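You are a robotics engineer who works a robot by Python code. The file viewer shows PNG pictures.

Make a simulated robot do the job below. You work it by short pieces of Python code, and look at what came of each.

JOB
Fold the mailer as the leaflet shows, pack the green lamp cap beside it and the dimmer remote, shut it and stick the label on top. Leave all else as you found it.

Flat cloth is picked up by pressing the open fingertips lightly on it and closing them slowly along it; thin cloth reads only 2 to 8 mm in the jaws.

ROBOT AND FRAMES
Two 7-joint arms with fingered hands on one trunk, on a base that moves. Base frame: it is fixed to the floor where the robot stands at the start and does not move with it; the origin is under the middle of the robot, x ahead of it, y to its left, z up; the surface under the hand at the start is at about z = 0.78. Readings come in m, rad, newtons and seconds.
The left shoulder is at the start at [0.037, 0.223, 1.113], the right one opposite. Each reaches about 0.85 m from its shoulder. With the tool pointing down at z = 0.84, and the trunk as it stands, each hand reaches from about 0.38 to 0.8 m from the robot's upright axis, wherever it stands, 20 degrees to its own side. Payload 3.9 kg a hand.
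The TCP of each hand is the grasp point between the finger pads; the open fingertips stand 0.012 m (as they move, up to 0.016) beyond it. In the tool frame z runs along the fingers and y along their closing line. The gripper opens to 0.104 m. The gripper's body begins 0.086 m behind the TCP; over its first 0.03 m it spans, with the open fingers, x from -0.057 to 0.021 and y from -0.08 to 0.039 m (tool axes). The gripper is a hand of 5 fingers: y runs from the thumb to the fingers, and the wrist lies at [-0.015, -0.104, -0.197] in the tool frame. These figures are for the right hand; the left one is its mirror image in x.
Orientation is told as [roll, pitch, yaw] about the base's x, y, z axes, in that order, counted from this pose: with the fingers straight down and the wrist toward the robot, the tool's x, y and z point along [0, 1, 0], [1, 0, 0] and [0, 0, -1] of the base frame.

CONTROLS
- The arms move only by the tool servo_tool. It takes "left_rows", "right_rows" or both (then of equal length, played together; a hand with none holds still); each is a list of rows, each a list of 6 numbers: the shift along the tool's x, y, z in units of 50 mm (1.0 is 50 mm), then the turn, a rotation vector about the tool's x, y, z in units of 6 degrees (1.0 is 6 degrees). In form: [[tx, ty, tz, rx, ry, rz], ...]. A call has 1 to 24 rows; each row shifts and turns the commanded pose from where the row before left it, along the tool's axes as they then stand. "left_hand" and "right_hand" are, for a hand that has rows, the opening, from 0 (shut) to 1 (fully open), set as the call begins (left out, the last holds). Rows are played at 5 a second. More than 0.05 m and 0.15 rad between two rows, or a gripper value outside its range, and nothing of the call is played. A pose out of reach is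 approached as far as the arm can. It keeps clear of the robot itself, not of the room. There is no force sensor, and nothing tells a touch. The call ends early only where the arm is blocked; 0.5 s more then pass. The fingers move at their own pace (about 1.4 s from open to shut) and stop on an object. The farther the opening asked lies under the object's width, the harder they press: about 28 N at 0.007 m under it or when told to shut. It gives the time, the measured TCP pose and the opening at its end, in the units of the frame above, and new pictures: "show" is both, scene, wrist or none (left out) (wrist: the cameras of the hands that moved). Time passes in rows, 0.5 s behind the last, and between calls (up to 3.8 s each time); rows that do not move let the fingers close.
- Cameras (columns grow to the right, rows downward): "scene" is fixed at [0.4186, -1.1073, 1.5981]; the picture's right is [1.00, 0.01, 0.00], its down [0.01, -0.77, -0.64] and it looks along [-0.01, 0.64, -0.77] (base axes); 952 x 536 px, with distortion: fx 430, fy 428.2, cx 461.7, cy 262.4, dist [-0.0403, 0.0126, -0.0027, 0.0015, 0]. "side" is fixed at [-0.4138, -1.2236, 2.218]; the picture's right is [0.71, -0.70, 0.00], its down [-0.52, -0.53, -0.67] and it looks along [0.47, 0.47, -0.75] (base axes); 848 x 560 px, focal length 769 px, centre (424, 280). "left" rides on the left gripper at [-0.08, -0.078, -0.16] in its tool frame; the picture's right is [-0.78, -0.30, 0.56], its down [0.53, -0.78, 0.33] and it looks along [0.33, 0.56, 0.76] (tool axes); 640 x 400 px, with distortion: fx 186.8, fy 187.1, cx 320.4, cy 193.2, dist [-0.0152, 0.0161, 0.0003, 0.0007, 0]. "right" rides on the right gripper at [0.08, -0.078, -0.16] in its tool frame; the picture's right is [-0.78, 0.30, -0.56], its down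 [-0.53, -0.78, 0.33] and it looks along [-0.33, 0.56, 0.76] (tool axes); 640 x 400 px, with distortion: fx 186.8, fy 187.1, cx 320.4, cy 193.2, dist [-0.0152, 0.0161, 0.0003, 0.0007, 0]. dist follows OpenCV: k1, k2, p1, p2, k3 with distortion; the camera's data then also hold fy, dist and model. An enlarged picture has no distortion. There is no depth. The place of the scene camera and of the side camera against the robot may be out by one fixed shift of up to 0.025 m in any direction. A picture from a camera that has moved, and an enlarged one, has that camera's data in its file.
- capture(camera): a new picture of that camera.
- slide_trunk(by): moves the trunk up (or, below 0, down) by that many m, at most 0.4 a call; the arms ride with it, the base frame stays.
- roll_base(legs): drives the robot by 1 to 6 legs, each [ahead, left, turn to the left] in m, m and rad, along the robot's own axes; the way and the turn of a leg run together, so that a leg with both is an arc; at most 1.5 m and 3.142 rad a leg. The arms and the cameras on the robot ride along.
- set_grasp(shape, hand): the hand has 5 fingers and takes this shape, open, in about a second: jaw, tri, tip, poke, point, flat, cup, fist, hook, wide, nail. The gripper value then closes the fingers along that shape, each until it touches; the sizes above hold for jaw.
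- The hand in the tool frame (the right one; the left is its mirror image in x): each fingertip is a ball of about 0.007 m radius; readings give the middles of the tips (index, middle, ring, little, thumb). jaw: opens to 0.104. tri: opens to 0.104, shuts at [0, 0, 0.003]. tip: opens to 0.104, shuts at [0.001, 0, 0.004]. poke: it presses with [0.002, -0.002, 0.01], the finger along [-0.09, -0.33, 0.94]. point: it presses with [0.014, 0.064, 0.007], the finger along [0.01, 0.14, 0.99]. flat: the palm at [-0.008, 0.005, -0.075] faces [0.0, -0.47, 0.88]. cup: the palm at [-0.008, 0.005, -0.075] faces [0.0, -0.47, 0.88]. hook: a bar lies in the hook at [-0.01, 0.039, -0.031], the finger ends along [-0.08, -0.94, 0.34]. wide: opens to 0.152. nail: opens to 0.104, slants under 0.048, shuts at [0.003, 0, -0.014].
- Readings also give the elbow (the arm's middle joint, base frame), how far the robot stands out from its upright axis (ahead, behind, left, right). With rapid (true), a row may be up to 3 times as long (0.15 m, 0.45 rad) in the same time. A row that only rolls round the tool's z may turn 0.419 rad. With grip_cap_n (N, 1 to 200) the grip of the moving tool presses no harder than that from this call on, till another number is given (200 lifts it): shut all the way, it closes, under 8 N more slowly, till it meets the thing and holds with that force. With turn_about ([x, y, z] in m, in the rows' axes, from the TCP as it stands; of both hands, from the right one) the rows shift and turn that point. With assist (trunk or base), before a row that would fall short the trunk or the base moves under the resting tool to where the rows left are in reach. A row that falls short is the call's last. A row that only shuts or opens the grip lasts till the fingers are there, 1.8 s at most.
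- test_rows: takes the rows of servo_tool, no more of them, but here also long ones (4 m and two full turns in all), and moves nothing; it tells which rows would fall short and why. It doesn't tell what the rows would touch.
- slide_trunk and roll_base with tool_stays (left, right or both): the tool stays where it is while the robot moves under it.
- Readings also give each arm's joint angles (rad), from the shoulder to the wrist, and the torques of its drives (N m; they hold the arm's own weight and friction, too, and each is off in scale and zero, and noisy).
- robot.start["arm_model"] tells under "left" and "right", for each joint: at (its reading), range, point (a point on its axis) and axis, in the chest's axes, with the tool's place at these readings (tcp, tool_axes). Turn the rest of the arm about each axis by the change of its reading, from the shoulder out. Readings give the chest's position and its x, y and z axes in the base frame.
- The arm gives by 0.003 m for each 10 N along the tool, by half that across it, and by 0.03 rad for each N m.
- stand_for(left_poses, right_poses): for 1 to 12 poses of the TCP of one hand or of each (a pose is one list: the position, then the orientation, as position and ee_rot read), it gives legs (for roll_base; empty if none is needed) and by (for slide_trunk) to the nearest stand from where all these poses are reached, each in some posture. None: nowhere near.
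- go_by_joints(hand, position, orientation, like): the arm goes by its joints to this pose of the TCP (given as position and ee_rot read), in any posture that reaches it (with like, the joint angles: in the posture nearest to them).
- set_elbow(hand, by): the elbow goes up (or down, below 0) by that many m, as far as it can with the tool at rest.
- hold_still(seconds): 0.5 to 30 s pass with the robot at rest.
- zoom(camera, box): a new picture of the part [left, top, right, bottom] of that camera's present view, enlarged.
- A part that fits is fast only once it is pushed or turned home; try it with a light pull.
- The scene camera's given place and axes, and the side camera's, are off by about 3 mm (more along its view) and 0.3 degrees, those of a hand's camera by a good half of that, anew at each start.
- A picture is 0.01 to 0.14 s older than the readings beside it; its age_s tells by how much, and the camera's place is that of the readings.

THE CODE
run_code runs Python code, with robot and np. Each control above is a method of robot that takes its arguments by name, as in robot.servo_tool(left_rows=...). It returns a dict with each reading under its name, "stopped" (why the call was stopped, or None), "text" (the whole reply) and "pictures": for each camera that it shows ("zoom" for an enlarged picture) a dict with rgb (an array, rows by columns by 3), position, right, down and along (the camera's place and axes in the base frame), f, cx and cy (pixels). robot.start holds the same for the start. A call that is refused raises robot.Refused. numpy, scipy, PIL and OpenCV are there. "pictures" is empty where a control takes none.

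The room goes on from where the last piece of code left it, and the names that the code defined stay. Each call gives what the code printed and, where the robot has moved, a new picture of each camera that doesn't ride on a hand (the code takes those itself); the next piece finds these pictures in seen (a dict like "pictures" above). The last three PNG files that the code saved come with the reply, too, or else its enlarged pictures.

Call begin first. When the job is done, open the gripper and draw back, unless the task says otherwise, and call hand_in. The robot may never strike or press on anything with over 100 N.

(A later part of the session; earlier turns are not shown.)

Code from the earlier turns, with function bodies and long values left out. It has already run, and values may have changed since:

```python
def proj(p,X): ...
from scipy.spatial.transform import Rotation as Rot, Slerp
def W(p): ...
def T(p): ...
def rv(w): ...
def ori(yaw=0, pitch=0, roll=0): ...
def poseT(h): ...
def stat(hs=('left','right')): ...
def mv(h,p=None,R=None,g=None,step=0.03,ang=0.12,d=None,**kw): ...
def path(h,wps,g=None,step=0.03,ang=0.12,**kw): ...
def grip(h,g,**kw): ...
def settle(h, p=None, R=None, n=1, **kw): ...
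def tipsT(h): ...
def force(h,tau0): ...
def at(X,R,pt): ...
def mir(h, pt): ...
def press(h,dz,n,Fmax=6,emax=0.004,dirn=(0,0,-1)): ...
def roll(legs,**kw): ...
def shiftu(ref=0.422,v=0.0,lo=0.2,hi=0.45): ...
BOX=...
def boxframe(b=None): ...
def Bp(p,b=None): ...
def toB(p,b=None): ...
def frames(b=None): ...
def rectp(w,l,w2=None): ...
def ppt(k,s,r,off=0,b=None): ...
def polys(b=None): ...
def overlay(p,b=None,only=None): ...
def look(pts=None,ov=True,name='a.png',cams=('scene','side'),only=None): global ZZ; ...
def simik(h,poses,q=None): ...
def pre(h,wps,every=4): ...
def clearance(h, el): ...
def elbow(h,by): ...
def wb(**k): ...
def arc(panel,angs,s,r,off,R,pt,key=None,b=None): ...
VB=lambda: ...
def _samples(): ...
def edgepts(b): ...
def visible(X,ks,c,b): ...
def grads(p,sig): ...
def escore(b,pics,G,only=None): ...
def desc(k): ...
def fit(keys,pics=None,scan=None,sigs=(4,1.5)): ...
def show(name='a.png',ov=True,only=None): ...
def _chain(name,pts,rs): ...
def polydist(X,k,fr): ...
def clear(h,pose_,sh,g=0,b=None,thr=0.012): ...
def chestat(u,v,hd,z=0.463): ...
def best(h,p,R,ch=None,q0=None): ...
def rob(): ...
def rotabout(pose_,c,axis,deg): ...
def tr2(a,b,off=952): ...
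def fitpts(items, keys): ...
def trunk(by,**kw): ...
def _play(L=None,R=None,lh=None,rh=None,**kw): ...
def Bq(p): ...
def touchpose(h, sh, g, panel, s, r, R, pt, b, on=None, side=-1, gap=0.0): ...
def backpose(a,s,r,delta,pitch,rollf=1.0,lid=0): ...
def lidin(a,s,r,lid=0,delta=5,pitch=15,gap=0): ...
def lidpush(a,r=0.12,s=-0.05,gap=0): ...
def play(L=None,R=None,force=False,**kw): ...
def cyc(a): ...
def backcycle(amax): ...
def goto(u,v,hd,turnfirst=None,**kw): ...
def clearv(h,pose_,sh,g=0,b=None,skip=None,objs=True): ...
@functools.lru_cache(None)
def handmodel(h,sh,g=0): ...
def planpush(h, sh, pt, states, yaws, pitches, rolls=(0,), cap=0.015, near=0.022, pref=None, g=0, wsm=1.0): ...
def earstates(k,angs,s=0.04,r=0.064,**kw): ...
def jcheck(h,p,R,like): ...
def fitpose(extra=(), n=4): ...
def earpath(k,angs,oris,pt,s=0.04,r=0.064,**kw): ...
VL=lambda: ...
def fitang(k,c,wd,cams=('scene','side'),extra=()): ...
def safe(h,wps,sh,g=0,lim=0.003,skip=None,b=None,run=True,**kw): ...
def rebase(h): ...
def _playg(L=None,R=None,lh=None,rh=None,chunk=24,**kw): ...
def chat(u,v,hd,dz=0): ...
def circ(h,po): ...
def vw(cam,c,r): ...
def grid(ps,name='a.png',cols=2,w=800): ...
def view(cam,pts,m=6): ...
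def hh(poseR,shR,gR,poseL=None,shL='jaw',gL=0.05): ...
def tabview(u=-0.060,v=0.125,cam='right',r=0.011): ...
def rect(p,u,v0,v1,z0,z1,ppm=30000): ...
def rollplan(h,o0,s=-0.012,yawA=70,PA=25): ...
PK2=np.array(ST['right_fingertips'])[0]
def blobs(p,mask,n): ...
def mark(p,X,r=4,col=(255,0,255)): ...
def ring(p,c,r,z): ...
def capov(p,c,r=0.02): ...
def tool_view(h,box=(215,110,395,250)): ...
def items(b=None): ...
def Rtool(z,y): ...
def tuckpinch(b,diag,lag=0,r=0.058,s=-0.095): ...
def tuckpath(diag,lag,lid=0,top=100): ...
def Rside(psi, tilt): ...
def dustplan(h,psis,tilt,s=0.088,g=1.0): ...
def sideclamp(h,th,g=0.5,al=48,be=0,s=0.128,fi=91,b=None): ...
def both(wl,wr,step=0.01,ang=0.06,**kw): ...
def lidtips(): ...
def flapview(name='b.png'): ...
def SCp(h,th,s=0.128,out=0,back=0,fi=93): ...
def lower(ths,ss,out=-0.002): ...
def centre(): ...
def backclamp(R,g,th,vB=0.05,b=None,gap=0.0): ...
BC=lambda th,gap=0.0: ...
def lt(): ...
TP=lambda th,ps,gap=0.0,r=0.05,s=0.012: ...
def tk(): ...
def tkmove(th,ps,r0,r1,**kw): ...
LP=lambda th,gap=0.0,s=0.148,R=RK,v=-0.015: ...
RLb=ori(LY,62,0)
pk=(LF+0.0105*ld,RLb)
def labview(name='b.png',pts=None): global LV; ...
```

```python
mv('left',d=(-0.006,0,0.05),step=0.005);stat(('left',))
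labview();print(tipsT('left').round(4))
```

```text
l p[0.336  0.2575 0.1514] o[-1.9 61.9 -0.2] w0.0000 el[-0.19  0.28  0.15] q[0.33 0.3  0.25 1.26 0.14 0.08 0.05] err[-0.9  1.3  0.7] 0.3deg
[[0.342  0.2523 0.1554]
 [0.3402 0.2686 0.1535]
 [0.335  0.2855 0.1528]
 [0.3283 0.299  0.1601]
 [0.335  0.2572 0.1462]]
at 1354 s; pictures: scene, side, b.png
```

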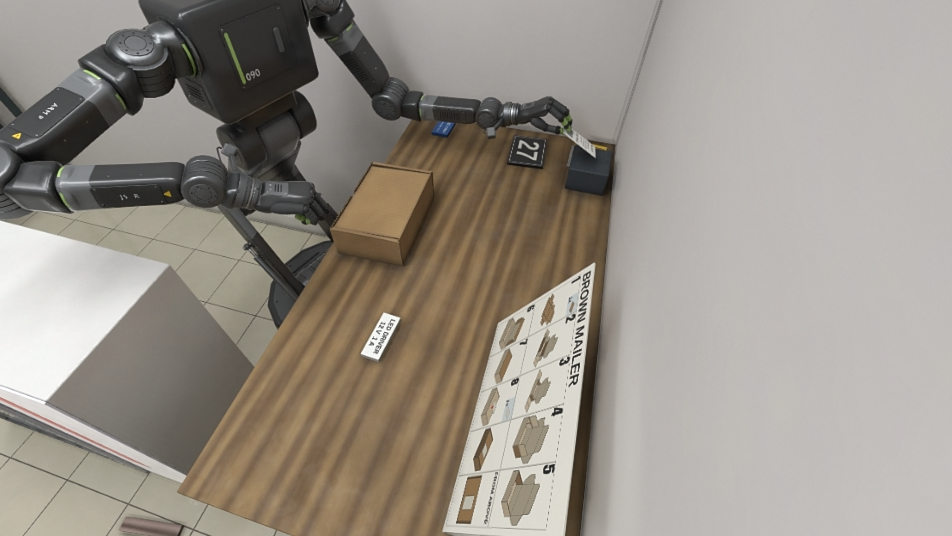

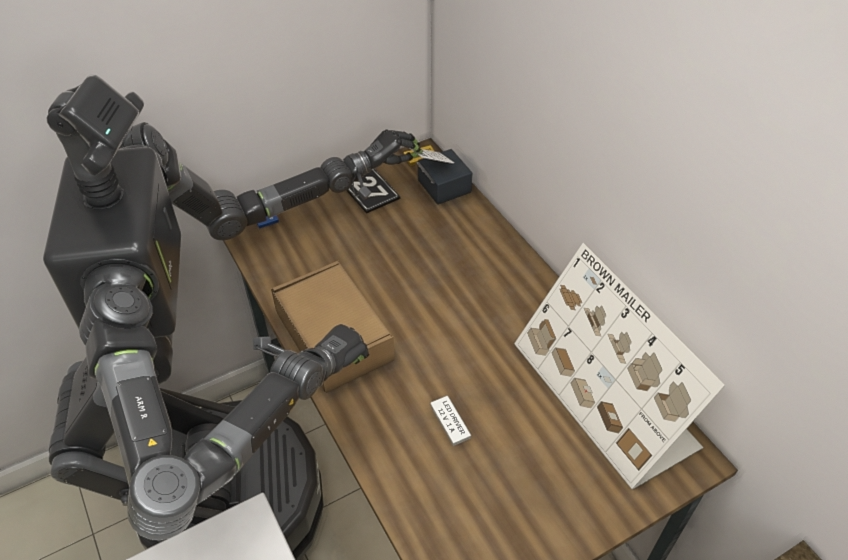

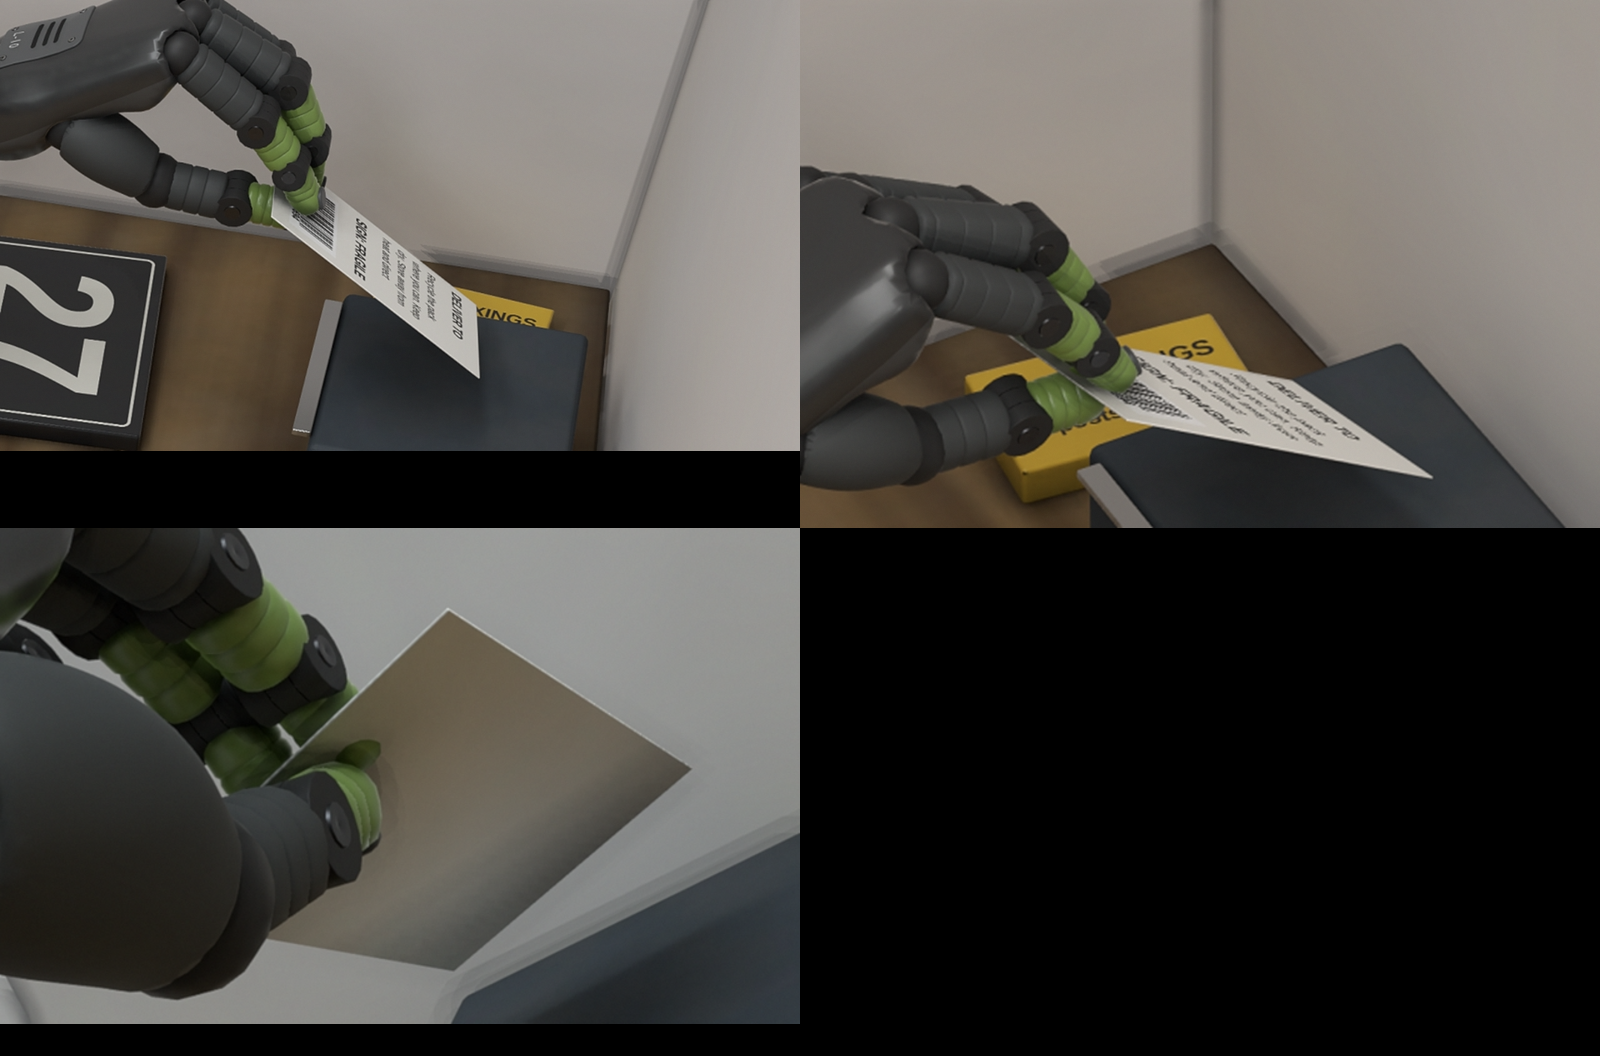

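```python
from scipy.optimize import least_squares
LW,LL=0.076,0.114
CN={'FL':(-LL/2,LW/2,0),'FR':(-LL/2,-LW/2,0),'BR':(LL/2,-LW/2,0),'BL':(LL/2,LW/2,0)}
def labfit(obs,c0,R0_):
    def f(x):
        R=rv(x[3:])@R0_;r=[]
        for p,k,uv in obs:
            X=c0+x[:3]+R@CN[k];d=np.linalg.norm(W(X)-p['position']);r+=list((proj(p,W(X)[None])[0]-uv)*d/p['f']*1000)
        return r
    s=least_squares(f,np.zeros(6));return c0+s.x[:3],rv(s.x[3:])@R0_,np.round(s.fun,1)
sc=lambda p,uv: np.array(uv,float)*p['rgb'].shape[1]/800
obs=[(LV[2],'FR',(448,80)),(LV[2],'BR',(692,241)),(LV[2],'BL',(455,442)),(LV[0],'FR',(272,215)),(LV[0],'BR',(479,378)),(LV[1],'BR',(632,477)),(LV[1],'BL',(497,379))]
obs=[(p,k,sc(p,uv)) for p,k,uv in obs]
c,Rl,r=labfit(obs,poseT('left')[0]+[0.04,0,-0.03],Rot.from_euler('y',35,degrees=True).as_matrix());print(c.round(4),Rot.from_matrix(Rl).as_euler('ZYX',degrees=True).round(1),r)
po=poseT('left');cT=(c-po[0])@po[1];RlT=po[1].T@Rl;print(cT.round(4),RlT.round(3))
print({k:(c+Rl@v).round(3).tolist() for k,v in CN.items()})
print(((tipsT('left')-c)@Rl*1000).round(1))
grid([mark(p,np.array([c+Rl@v for v in CN.values()])) for p in LV],'b.png',3,600)
```

```text
[0.3767 0.2551 0.1296] [ -4.3  30.  -12.7] [-1.2  0.3 -1.8 -0.9 -1.4 -1.4  0.2  0.7  0.8  1.   0.4  2.1 -0.9  1.8]
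[-0.0009 -0.      0.0463] [[-0.033  0.979  0.2  ]
 [-0.034 -0.201  0.979]
 [ 0.999  0.025  0.04 ]]
{'FL': [0.326, 0.296, 0.151], 'FR': [0.329, 0.222, 0.165], 'BR': [0.427, 0.214, 0.108], 'BL': [0.425, 0.289, 0.094]}
[[-42.7  -6.4   3.8]
 [-44.4  10.1   4.3]
 [-49.6  27.    4.2]
 [-59.9  39.    9.4]
 [-44.5   0.4  -6.5]]
at 1354 s; pictures: b.png
```

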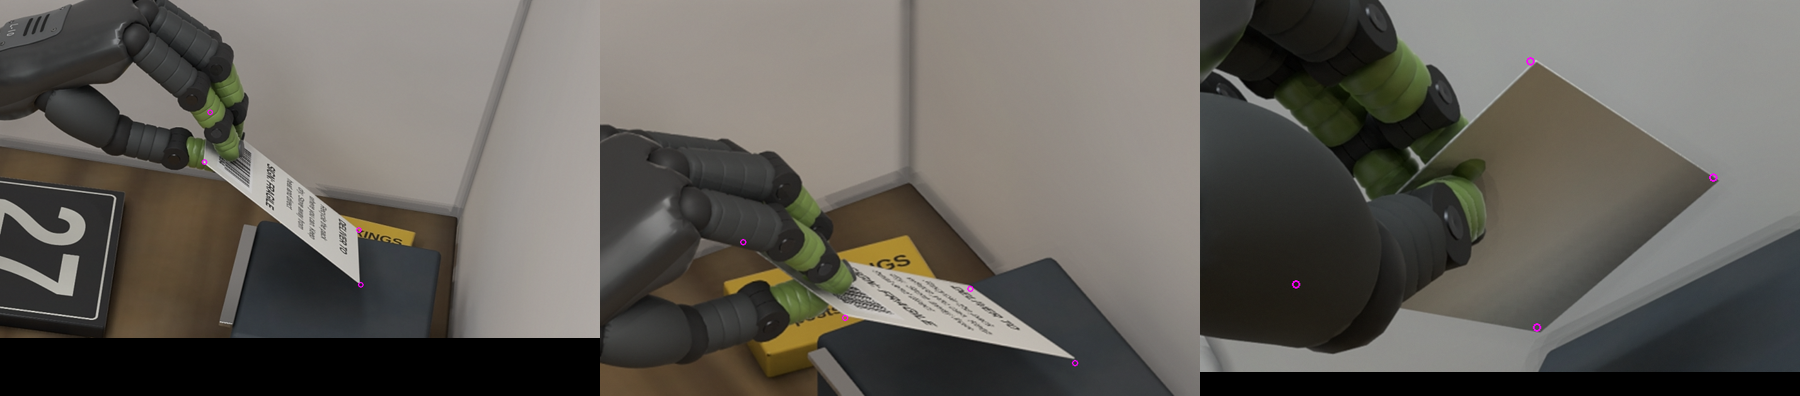

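```python
def labpose(po=None):
    po=po or poseT('left');return po[0]+po[1]@cT,po[1]@RlT
def labchk(name='b.png'):
    c,Rl=labpose();X=np.array([c+Rl@v for v in CN.values()])
    global LV
    LV=[view(k,X,12) for k in('scene','side')]+[view('left',X,20)]
    grid([mark(p,X) for p in LV],name,3,600)
path('left',[((0.32,0.25,0.2),RLb),((0.2,0.1,0.23),ori(-19,62,0))],step=0.025,chunk=6)
goto(-0.62,-0.08,-3,turnfirst=False)
stat();labchk()
```

```text
None robot at [-0.619  -0.0799] -2.9
l p[-0.0481  0.1723  0.2325] o[-1.7 62.   0.3] w0.0002 el[-0.55  0.2   0.12] q[ 0.07  0.19  0.09  1.95  0.15 -0.29  0.05] err[0. 0. 0.] 0.0deg
r p[-0.2493 -0.2773  0.1886] o[43.9 18.2  5. ] w0.0001 el[-0.55 -0.62  0.4 ] q[ 1.08  1.34 -1.38  2.24  1.28 -0.44  0.12] err[0. 0. 0.] 0.0deg
at 1360 s; pictures: scene, side, b.png
```

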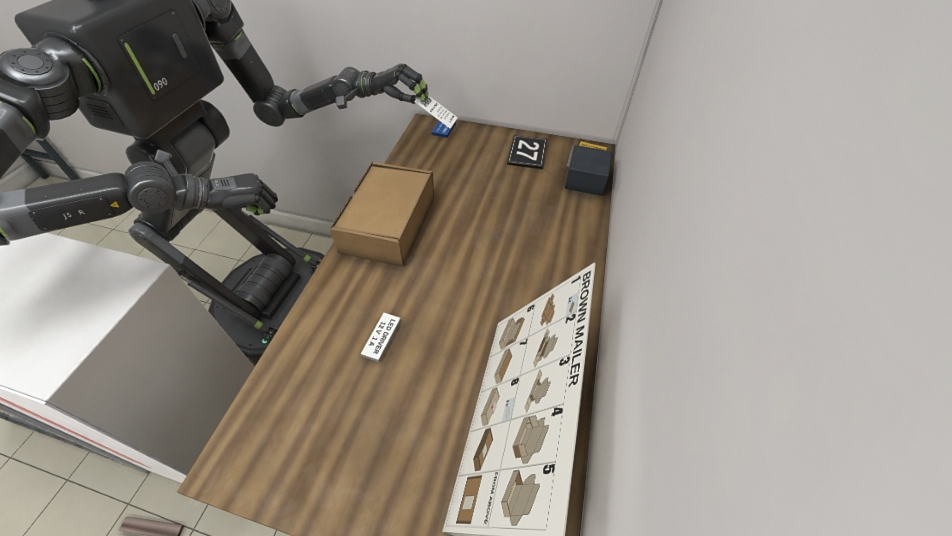

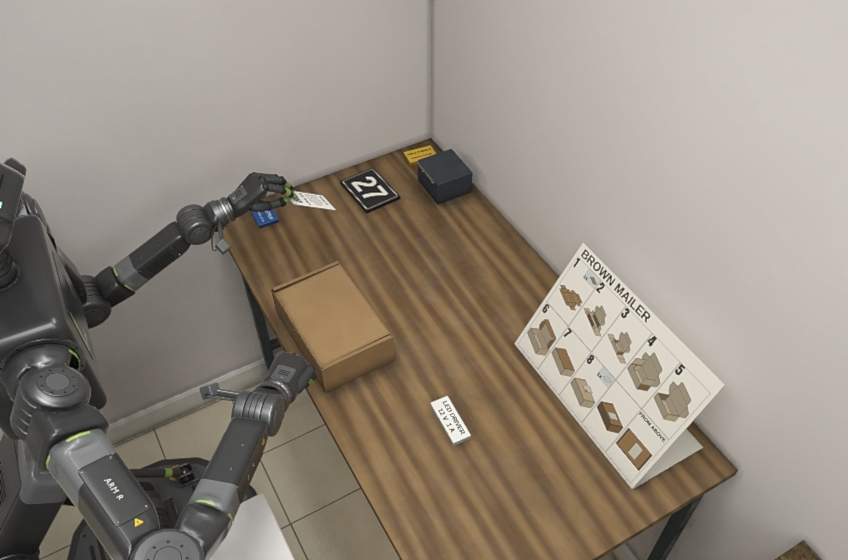

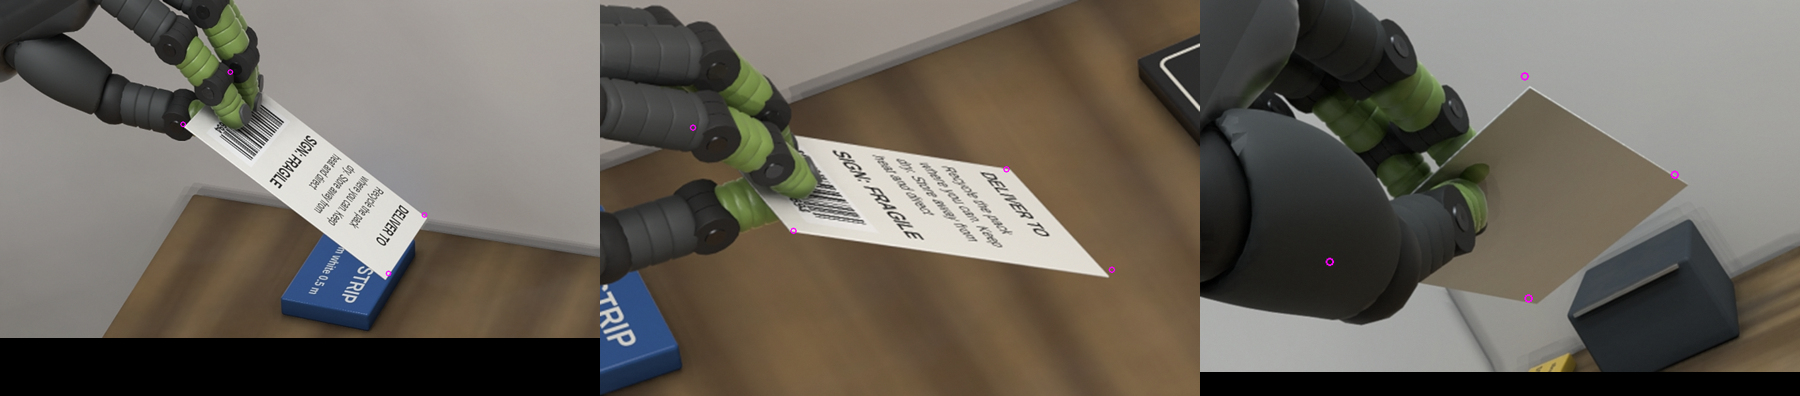

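```python
from scipy.ndimage import gaussian_filter,map_coordinates
def labedge(pics,c0,R0_,xmin=-0.03,rng=(0.005,0.003,0.0015)):
    Gs=[gaussian_filter(p['rgb'].astype(float)[...,2]*0.6+p['rgb'].astype(float)[...,1]*0.4,1.3) for p in pics]
    E=[]
    for x in np.linspace(xmin,LL/2-0.004,12): E+=[((x,-LW/2,0),(1,0,0)),((x,LW/2,0),(1,0,0))]
    for y in np.linspace(-LW/2+0.004,LW/2-0.004,10): E.append(((LL/2,y,0),(0,1,0)))
    if xmin<-0.05:
        for y in np.linspace(-LW/2+0.004,LW/2-0.004,10): E.append(((-LL/2,y,0),(0,1,0)))
    else:
        for y in(-0.035,-0.03,-0.025): E.append(((-LL/2,y,0),(0,1,0)))
        for x in(-0.052,-0.045,-0.038): E.append(((x,-LW/2,0),(1,0,0)))
    Pt=np.array([e[0] for e in E]);Tg=np.array([e[1] for e in E]);c,R=c0.copy(),R0_.copy()
    for rg in rng:
        M=[]
        for p,G in zip(pics,Gs):
            X=c+Pt@R.T;uv=proj(p,W(X));t=proj(p,W(X+0.001*Tg@R.T))-uv;t/=np.linalg.norm(t,axis=1)[:,None];n=np.c_[-t[:,1],t[:,0]]
            mp=np.linalg.norm(W(c)-p['position'])/p['f'];ss=np.linspace(-rg/mp,rg/mp,61)
            Q=uv[:,None]+ss[None,:,None]*n[:,None];I=map_coordinates(G,[Q[...,1],Q[...,0]],order=1,mode='nearest');g=np.abs(np.gradient(I,axis=1))/(ss[1]-ss[0])
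            # prefer the outermost strong edge
            sg=np.sign(((uv-proj(p,W(c)[None]))*n).sum(1));g=g*(1+0.25*sg[:,None]*ss[None]/ss[-1])
            j=g.argmax(1);ok=(g.max(1)>3)&(j>0)&(j<60);M.append((p,ok,uv+ss[j][:,None]*n,n,mp))
        def f(x):
            X=c+x[:3]+Pt@(rv(x[3:])@R).T
            return np.concatenate([(((proj(p,W(X))-q)*n).sum(1)*mp*1000)[ok] for p,ok,q,n,mp in M])
        s=least_squares(f,np.zeros(6),loss='soft_l1',f_scale=0.5);c=c+s.x[:3];R=rv(s.x[3:])@R
    print('edge fit n',len(s.fun),'med',np.median(np.abs(s.fun)).round(2));return c,R
def labupd(name='b.png',shoot=True):
    global cT,RlT
    if shoot: labchk(name)
    c,Rl=labedge(LV,*labpose());po=poseT('left');cT=(c-po[0])@po[1];RlT=po[1].T@Rl
    X=np.array([c+Rl@v for v in CN.values()]);grid([mark(p,X) for p in LV],name,3,600)
    print('cT',(cT*1000).round(1),'ypr',Rot.from_matrix(Rl).as_euler('ZYX',degrees=True).round(1),{k:(toB(x)*1000).round(1).tolist() for k,x in zip(CN,X)});print('tips in label',((tipsT('left')[[0,1,4]]-c)@Rl*1000).round(1).tolist())
labupd(shoot=False)
look(ov=False);fit(['u','v','yaw','lid']);show()
def handfor(beta,h,du=0.0):
    o,a,d,n=frames()['lid'];far=ppt('lid',-0.0205,0.0865-0.057-du,-0.001-h)
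    Rl=Rot.from_euler('ZYX',[BOX['yaw'],beta,0],degrees=True).as_matrix();c=far-Rl@[LL/2,0,0]
    R=Rl@RlT.T;return (c-R@cT,R)
ph_=handfor(30,0.03);print(ph_[0],clear('left',ph_,'jaw',0,thr=0.05))
wl=[((-0.08,0.04,0.23),ph_[1]),(ph_[0]+[0,0,0.04],ph_[1]),ph_]
pre('left',wl+[(ph_[0]+[-0.01,0,-0.07],ph_[1])],every=3)
```

```text
edge fit n 104 med 0.27
cT [-0.4 -1.  47.4] ypr [ -4.5  30.5 -10.8] {'FL': [24.6, 282.1, 230.6], 'FR': [24.2, 207.1, 242.9], 'BR': [121.9, 197.1, 185.0], 'BL': [122.2, 272.1, 172.6]}
tips in label [[-45.3, -10.3, 3.6], [-45.7, 8.9, 4.2], [-45.0, -0.4, -7.1]]
fit {'u': -0.0757, 'v': -0.0722, 'yaw': 1.3, 'lid': 88.6} 215
[-0.1107 -0.0952  0.1722] 
0 [ 0.06  0.1   0.05  1.98  0.07 -0.3   0.  ] e0.000 el [-0.56  0.18  0.12] wr [-0.28  0.17  0.23]
3 [ 0.02 -0.12 -0.05  2.02 -0.15 -0.3  -0.13] e0.000 el [-0.58  0.1   0.11] wr [-0.3   0.09  0.23]
6 [-0.06 -0.37 -0.15  1.98 -0.34 -0.19 -0.23] e0.000 el [-0.6   0.02  0.13] wr [-0.32  0.01  0.22]
7 [-0.09 -0.38 -0.2   1.95 -0.62 -0.16 -0.  ] e0.013 el [-0.61  0.02  0.14] wr [-0.32 -0.02  0.22]
8 [-0.1  -0.38 -0.28  1.91 -1.13 -0.19  0.49] e0.012 el [-0.62  0.02  0.14] wr [-0.33 -0.04  0.21]
9 [-0.09 -0.38 -0.38  1.86 -1.47 -0.28  0.83] e0.000 el [-0.61  0.02  0.14] wr [-0.33 -0.08  0.21]
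12 [-0.05 -0.2  -0.47  1.7  -1.83 -0.44  1.37] e0.000 el [-0.6   0.07  0.12] wr [-0.34 -0.08  0.15]
14 [-0.02 -0.1  -0.56  1.57 -1.94 -0.58  1.61] e0.000 el [-0.59  0.1   0.11] wr [-0.34 -0.08  0.1 ]
at 1360 s; pictures: b.png, a.png
```

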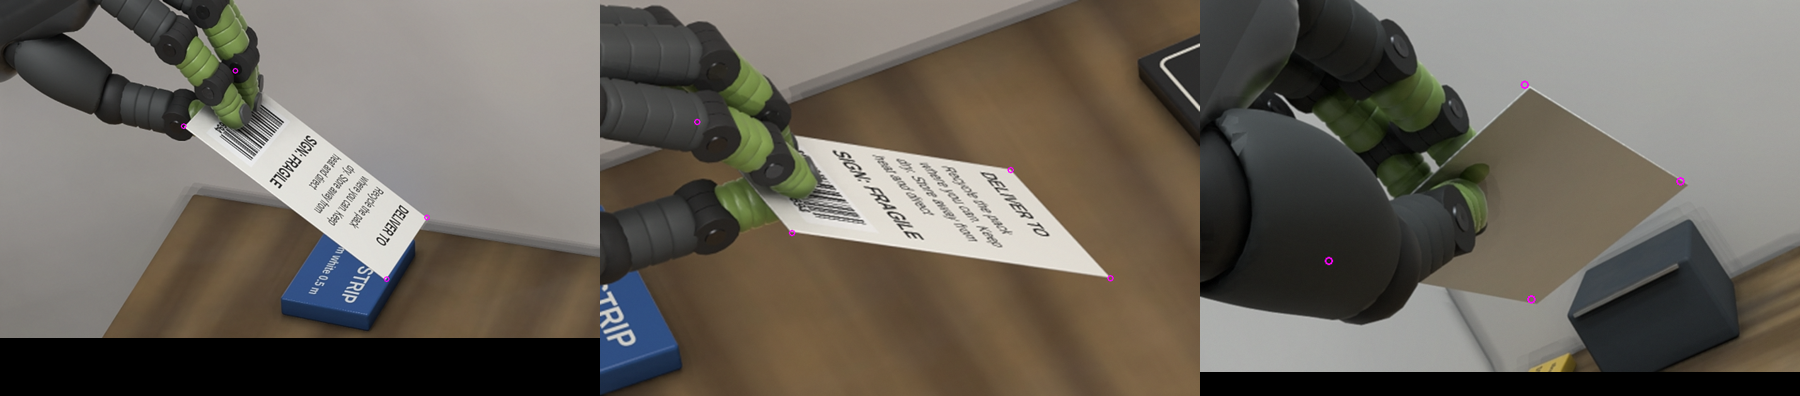

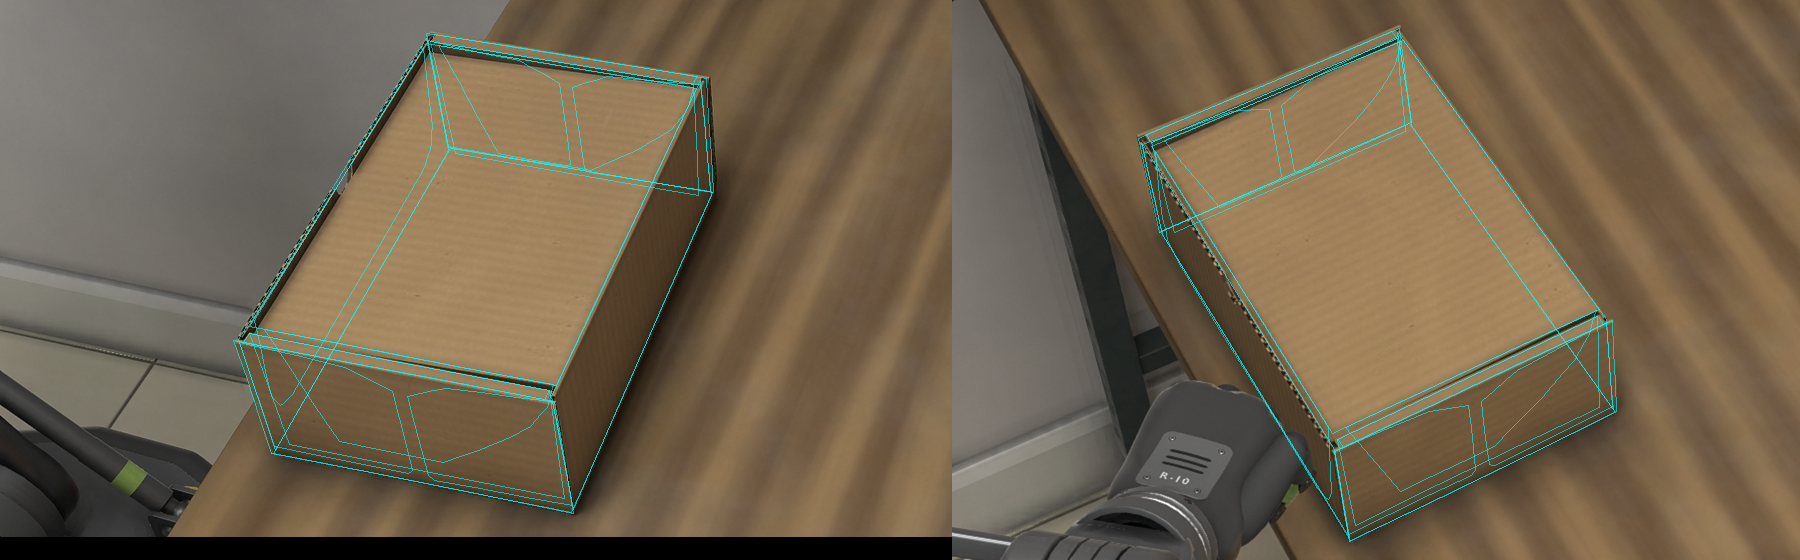

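```python
BOX.update(u=-0.075,v=-0.0712,yaw=1.3,lid=93,tuck=85)
ph_=handfor(30,0.025)
path('left',[((-0.08,0.08,0.22),ph_[1])],chunk=6)
elbow('left',0.04)
wl=[(ph_[0]+[0,0.02,0.02],ph_[1]),ph_]
pre('left',wl,every=2)
path('left',wl,chunk=5)
stat(('left',));labupd()
```

```text
None
l p[-0.079   0.0823  0.2185] o[-19.   60.9  20.1] w0.0000 el[-0.54  0.28  0.15] q[ 0.12  0.47 -0.46  2.03 -0.94 -0.62  1.11] err[ 1.   2.3 -1.5] 0.3deg
0 [ 0.13  0.39 -0.52  2.01 -1.   -0.66  1.09] e0.000 el [-0.54  0.26  0.14] wr [-0.31  0.07  0.21]
2 [ 0.12  0.26 -0.6   1.97 -1.13 -0.69  1.09] e0.000 el [-0.54  0.21  0.12] wr [-0.32  0.02  0.2 ]
4 [ 0.12  0.14 -0.68  1.89 -1.28 -0.72  1.11] e0.000 el [-0.54  0.17  0.12] wr [-0.33 -0.03  0.19]
6 [ 0.13  0.05 -0.75  1.74 -1.45 -0.76  1.24] e0.000 el [-0.54  0.14  0.12] wr [-0.33 -0.07  0.17]
l p[-0.1121 -0.0933  0.166 ] o[-19.1  61.   20.2] w0.0000 el[-0.51  0.17  0.12] q[ 0.22  0.14 -0.87  1.76 -1.35 -0.9   1.27] err[-0.1  0.9  1.1] 0.2deg
edge fit n 100 med 0.3
cT [-2.1  0.2 47.4] ypr [ 2.1 30.2 -0.3] {'FL': [-45.3, 15.6, 171.3], 'FR': [-44.0, -60.3, 171.6], 'BR': [54.4, -59.0, 114.2], 'BL': [53.2, 17.0, 113.8]}
tips in label [[-45.4, -7.7, 2.4], [-45.5, 11.5, 3.3], [-45.0, 2.3, -8.1]]
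at 1366 s; pictures: scene, side, b.png
```

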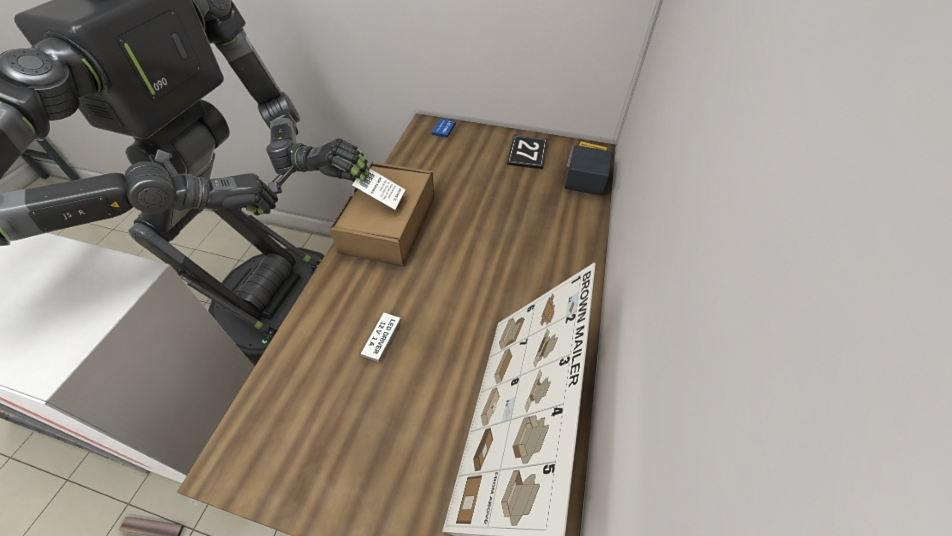

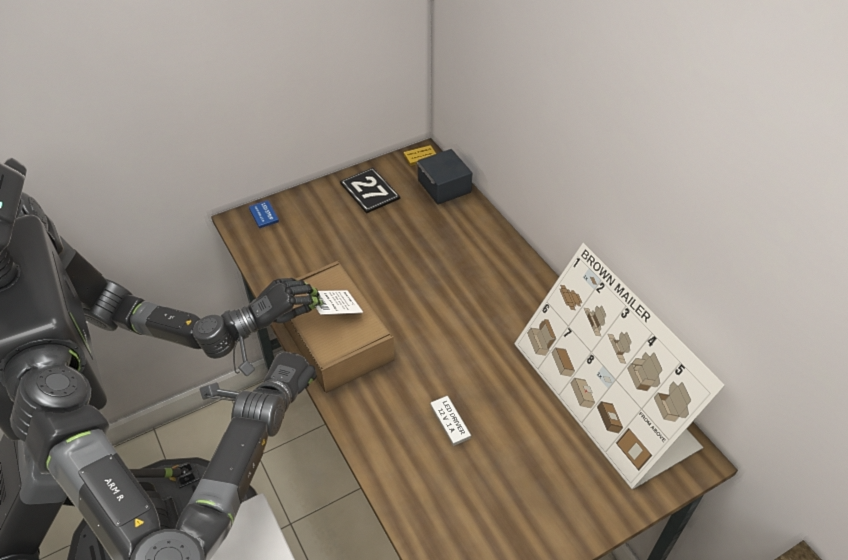

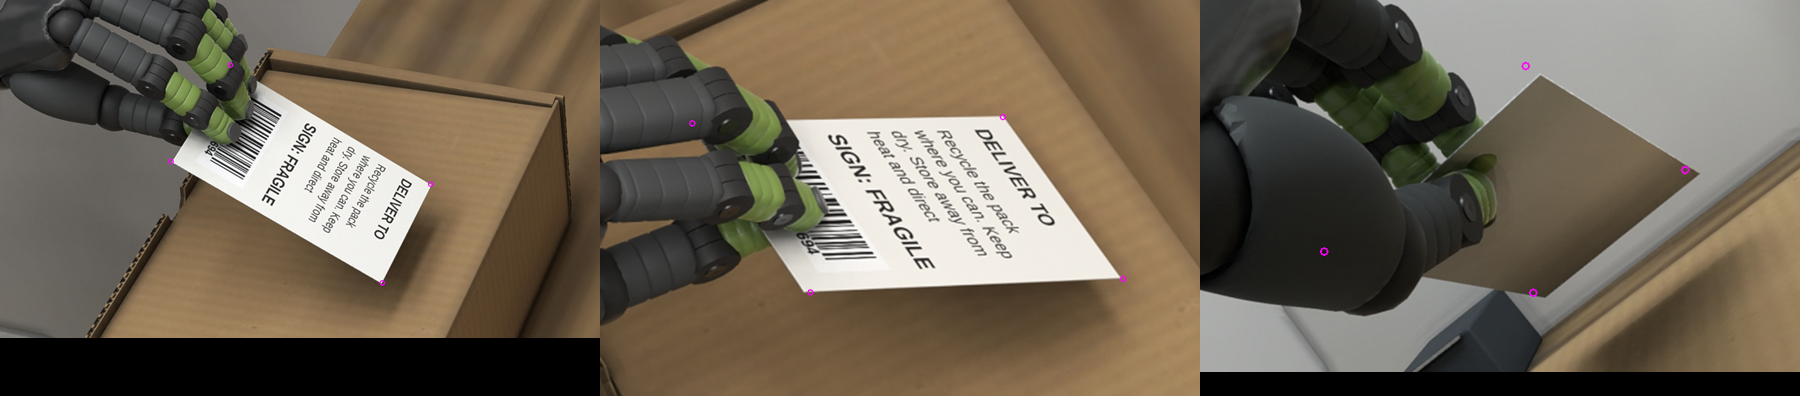

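```python
RK2=ori(75,15,0)
KP=lambda uB,vB,h=0.0,R=RK2: at(ppt('lid',vB,0.0865-uB,-0.0068-h),R,PK2)
p_touch=handfor(30,0.0)
far=ppt('lid',-0.0205,0.0865-0.057,-0.001);aB=frames()['lid'][1]
def swing(beta):
    # keep the hand's angle, carry the pinch along the arc about the far edge
    pin=p_touch[0]+p_touch[1]@[0,0,0.0035];q=far+rv(aB*np.radians(beta-30))@(pin-far)
    return (p_touch[0]+q-pin,p_touch[1])
for b_ in(14,12,10,9,8): print(b_,toB(swing(b_)[0]).round(4),clear('left',swing(b_),'jaw',0,thr=0.015),'| open',clear('left',swing(b_),'jaw',0.06,thr=0.015),hh(KP(0.047,-0.0205),'poke',0,swing(b_),'jaw',0.06))
wr=[((-0.12,-0.27,0.18),ori(65,15,0)),KP(0.05,-0.10,0.05)]
print(hh(wr[-1],'poke',0,p_touch,'jaw',0));pre('right',wr+[KP(0.047,-0.0205)],every=3)
safe('right',wr,'poke',0,run=False)
both([(p_touch[0]+[0,0,0.003],p_touch[1])],wr,step=0.03,ang=0.12)
stat();labupd()
```

```text
14 [-0.0462 -0.0195  0.1111] F/thumb:9 lid/thumb_tip:15 | open F/thumb:7 lid/thumb_tip:13 (54, 'thumb', 'index_tip')
12 [-0.0469 -0.0195  0.1077] F/thumb:6 lid/thumb_tip:12 | open F/thumb:4 lid/thumb_tip:9 tuck/thumb:14 (55, 'thumb', 'index_tip')
10 [-0.0475 -0.0195  0.1042] F/thumb:3 lid/thumb_tip:8 tuck/thumb:13 | open F/thumb:0 lid/thumb_tip:6 tuck/thumb:11 (56, 'thumb', 'index_tip')
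9 [-0.0477 -0.0195  0.1025] F/thumb:1 lid/thumb_tip:6 tuck/thumb:11 | open F/thumb:-1 lid/thumb_tip:4 tuck/thumb:9 (56, 'thumb', 'index_tip')
8 [-0.048  -0.0195  0.1007] F/thumb:-1 lid/thumb_tip:5 tuck/thumb:9 | open F/thumb:-3 lid/thumb_tip:2 tuck/thumb:7 (56, 'thumb', 'index_tip')
(91, 'index', 'index_tip')
0 [ 1.12  1.27 -1.39  2.12  1.51 -0.47 -0.14] e0.000 el [-0.53 -0.61  0.39] wr [-0.31 -0.41  0.34]
3 [ 1.17  1.02 -1.32  1.73  1.89 -0.7  -0.69] e0.000 el [-0.46 -0.58  0.37] wr [-0.21 -0.41  0.34]
6 [ 1.2   0.74 -1.29  1.38  1.98 -0.86 -0.93] e0.000 el [-0.39 -0.52  0.35] wr [-0.12 -0.38  0.33]
9 [ 1.23  0.42 -1.27  0.93  2.03 -1.   -1.16] e0.000 el [-0.33 -0.43  0.34] wr [-0.05 -0.33  0.31]
12 [ 1.18  0.29 -1.3   0.86  2.   -0.91 -1.16] e0.000 el [-0.33 -0.39  0.32] wr [-0.05 -0.27  0.27]
13 [ 1.17  0.23 -1.3   0.81  1.99 -0.88 -1.17] e0.000 el [-0.32 -0.37  0.32] wr [-0.05 -0.25  0.26]
l p[-0.1095 -0.0905  0.1409] o[-20.7  61.1  20.8] w0.0000 el[-0.51  0.18  0.13] q[ 0.22  0.17 -0.88  1.69 -1.42 -0.88  1.38] err[ 1.3  1.1 -1.1] 0.1deg
r p[-0.0251 -0.1755  0.1465] o[74.9 14.6  0. ] w0.0001 el[-0.33 -0.43  0.34] q[ 1.22  0.41 -1.24  0.94  1.99 -1.01 -1.14] err[ 2.7  0.3 -0.4] 0.4deg
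edge fit n 76 med 0.36
cT [-0.9  0.9 47.2] ypr [ 1.1 29.7 -0.2] {'FL': [-41.9, 19.8, 146.8], 'FR': [-42.1, -56.2, 147.0], 'BR': [56.9, -56.7, 90.4], 'BL': [57.1, 19.3, 90.2]}
tips in label [[-44.1, -7.6, 1.2], [-45.3, 10.3, 2.7], [-44.8, 1.1, -8.8]]
at 1369 s; pictures: scene, side, b.png
```

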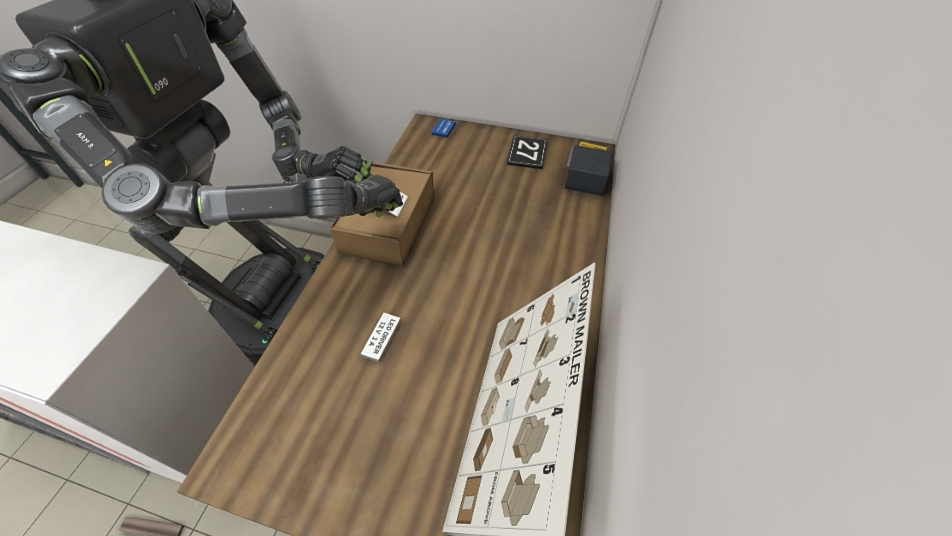

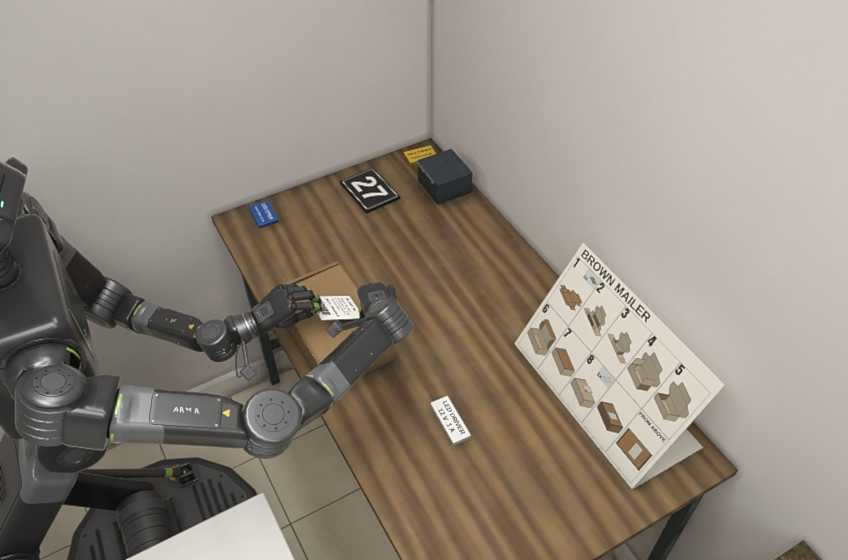

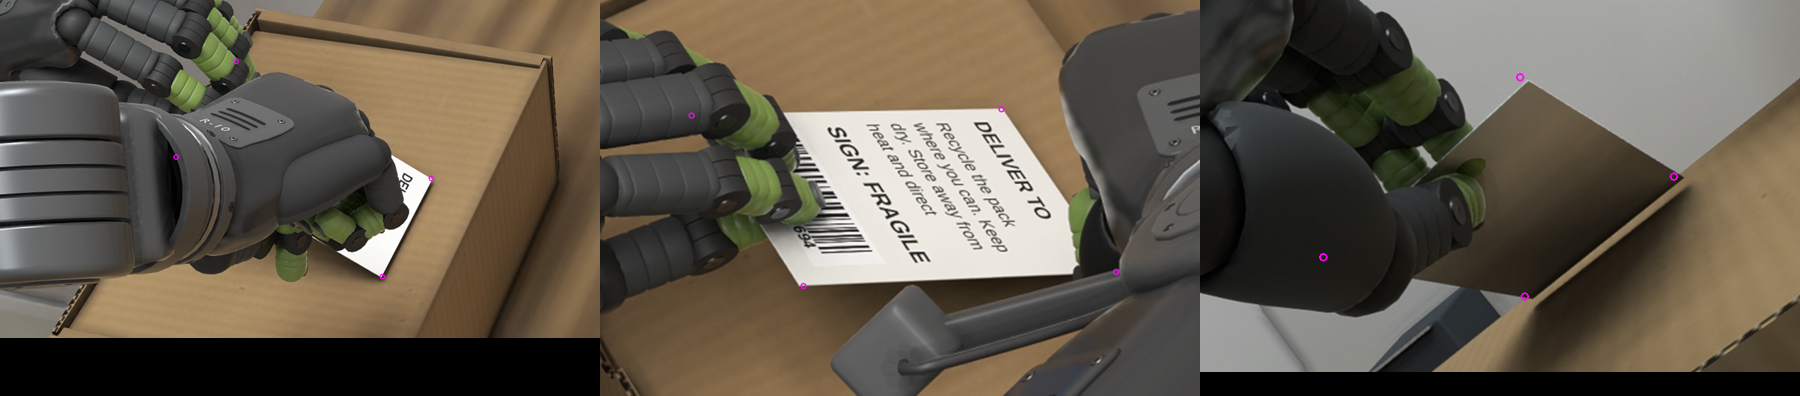

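```python
off=np.array([-0.0003,-0.0013,0])
path('left',[(swing(b_)[0]+off,p_touch[1]) for b_ in(29,25,21,17,14,11.5)],step=0.005)
stat(('left',))
Rl=Rot.from_euler('ZYX',[BOX['yaw'],12,0],degrees=True).as_matrix();c=far-Rl@[LL/2,0,0];po=poseT('left');cT=(c-po[0])@po[1];RlT=po[1].T@Rl
labupd()
grid(LV,'a.png',2,850)
```

```text
l p[-0.1197 -0.0917  0.109 ] o[-20.7  61.2  20.8] w0.0000 el[-0.52  0.18  0.12] q[ 0.2   0.17 -0.92  1.61 -1.52 -0.9   1.51] err[2.2 1.4 0.6] 0.1deg
edge fit n 80 med 0.27
cT [ 2.6 12.7 45.5] ypr [ 0.4 10.4  1.6] {'FL': [-53.9, 20.7, 109.8], 'FR': [-55.5, -55.2, 107.8], 'BR': [56.6, -57.0, 87.1], 'BL': [58.2, 18.9, 89.2]}
tips in label [[-43.0, -9.3, 3.7], [-43.8, 8.7, 4.9], [-45.9, -1.2, -6.8]]
at 1372 s; pictures: scene, side, b.png, a.png
```

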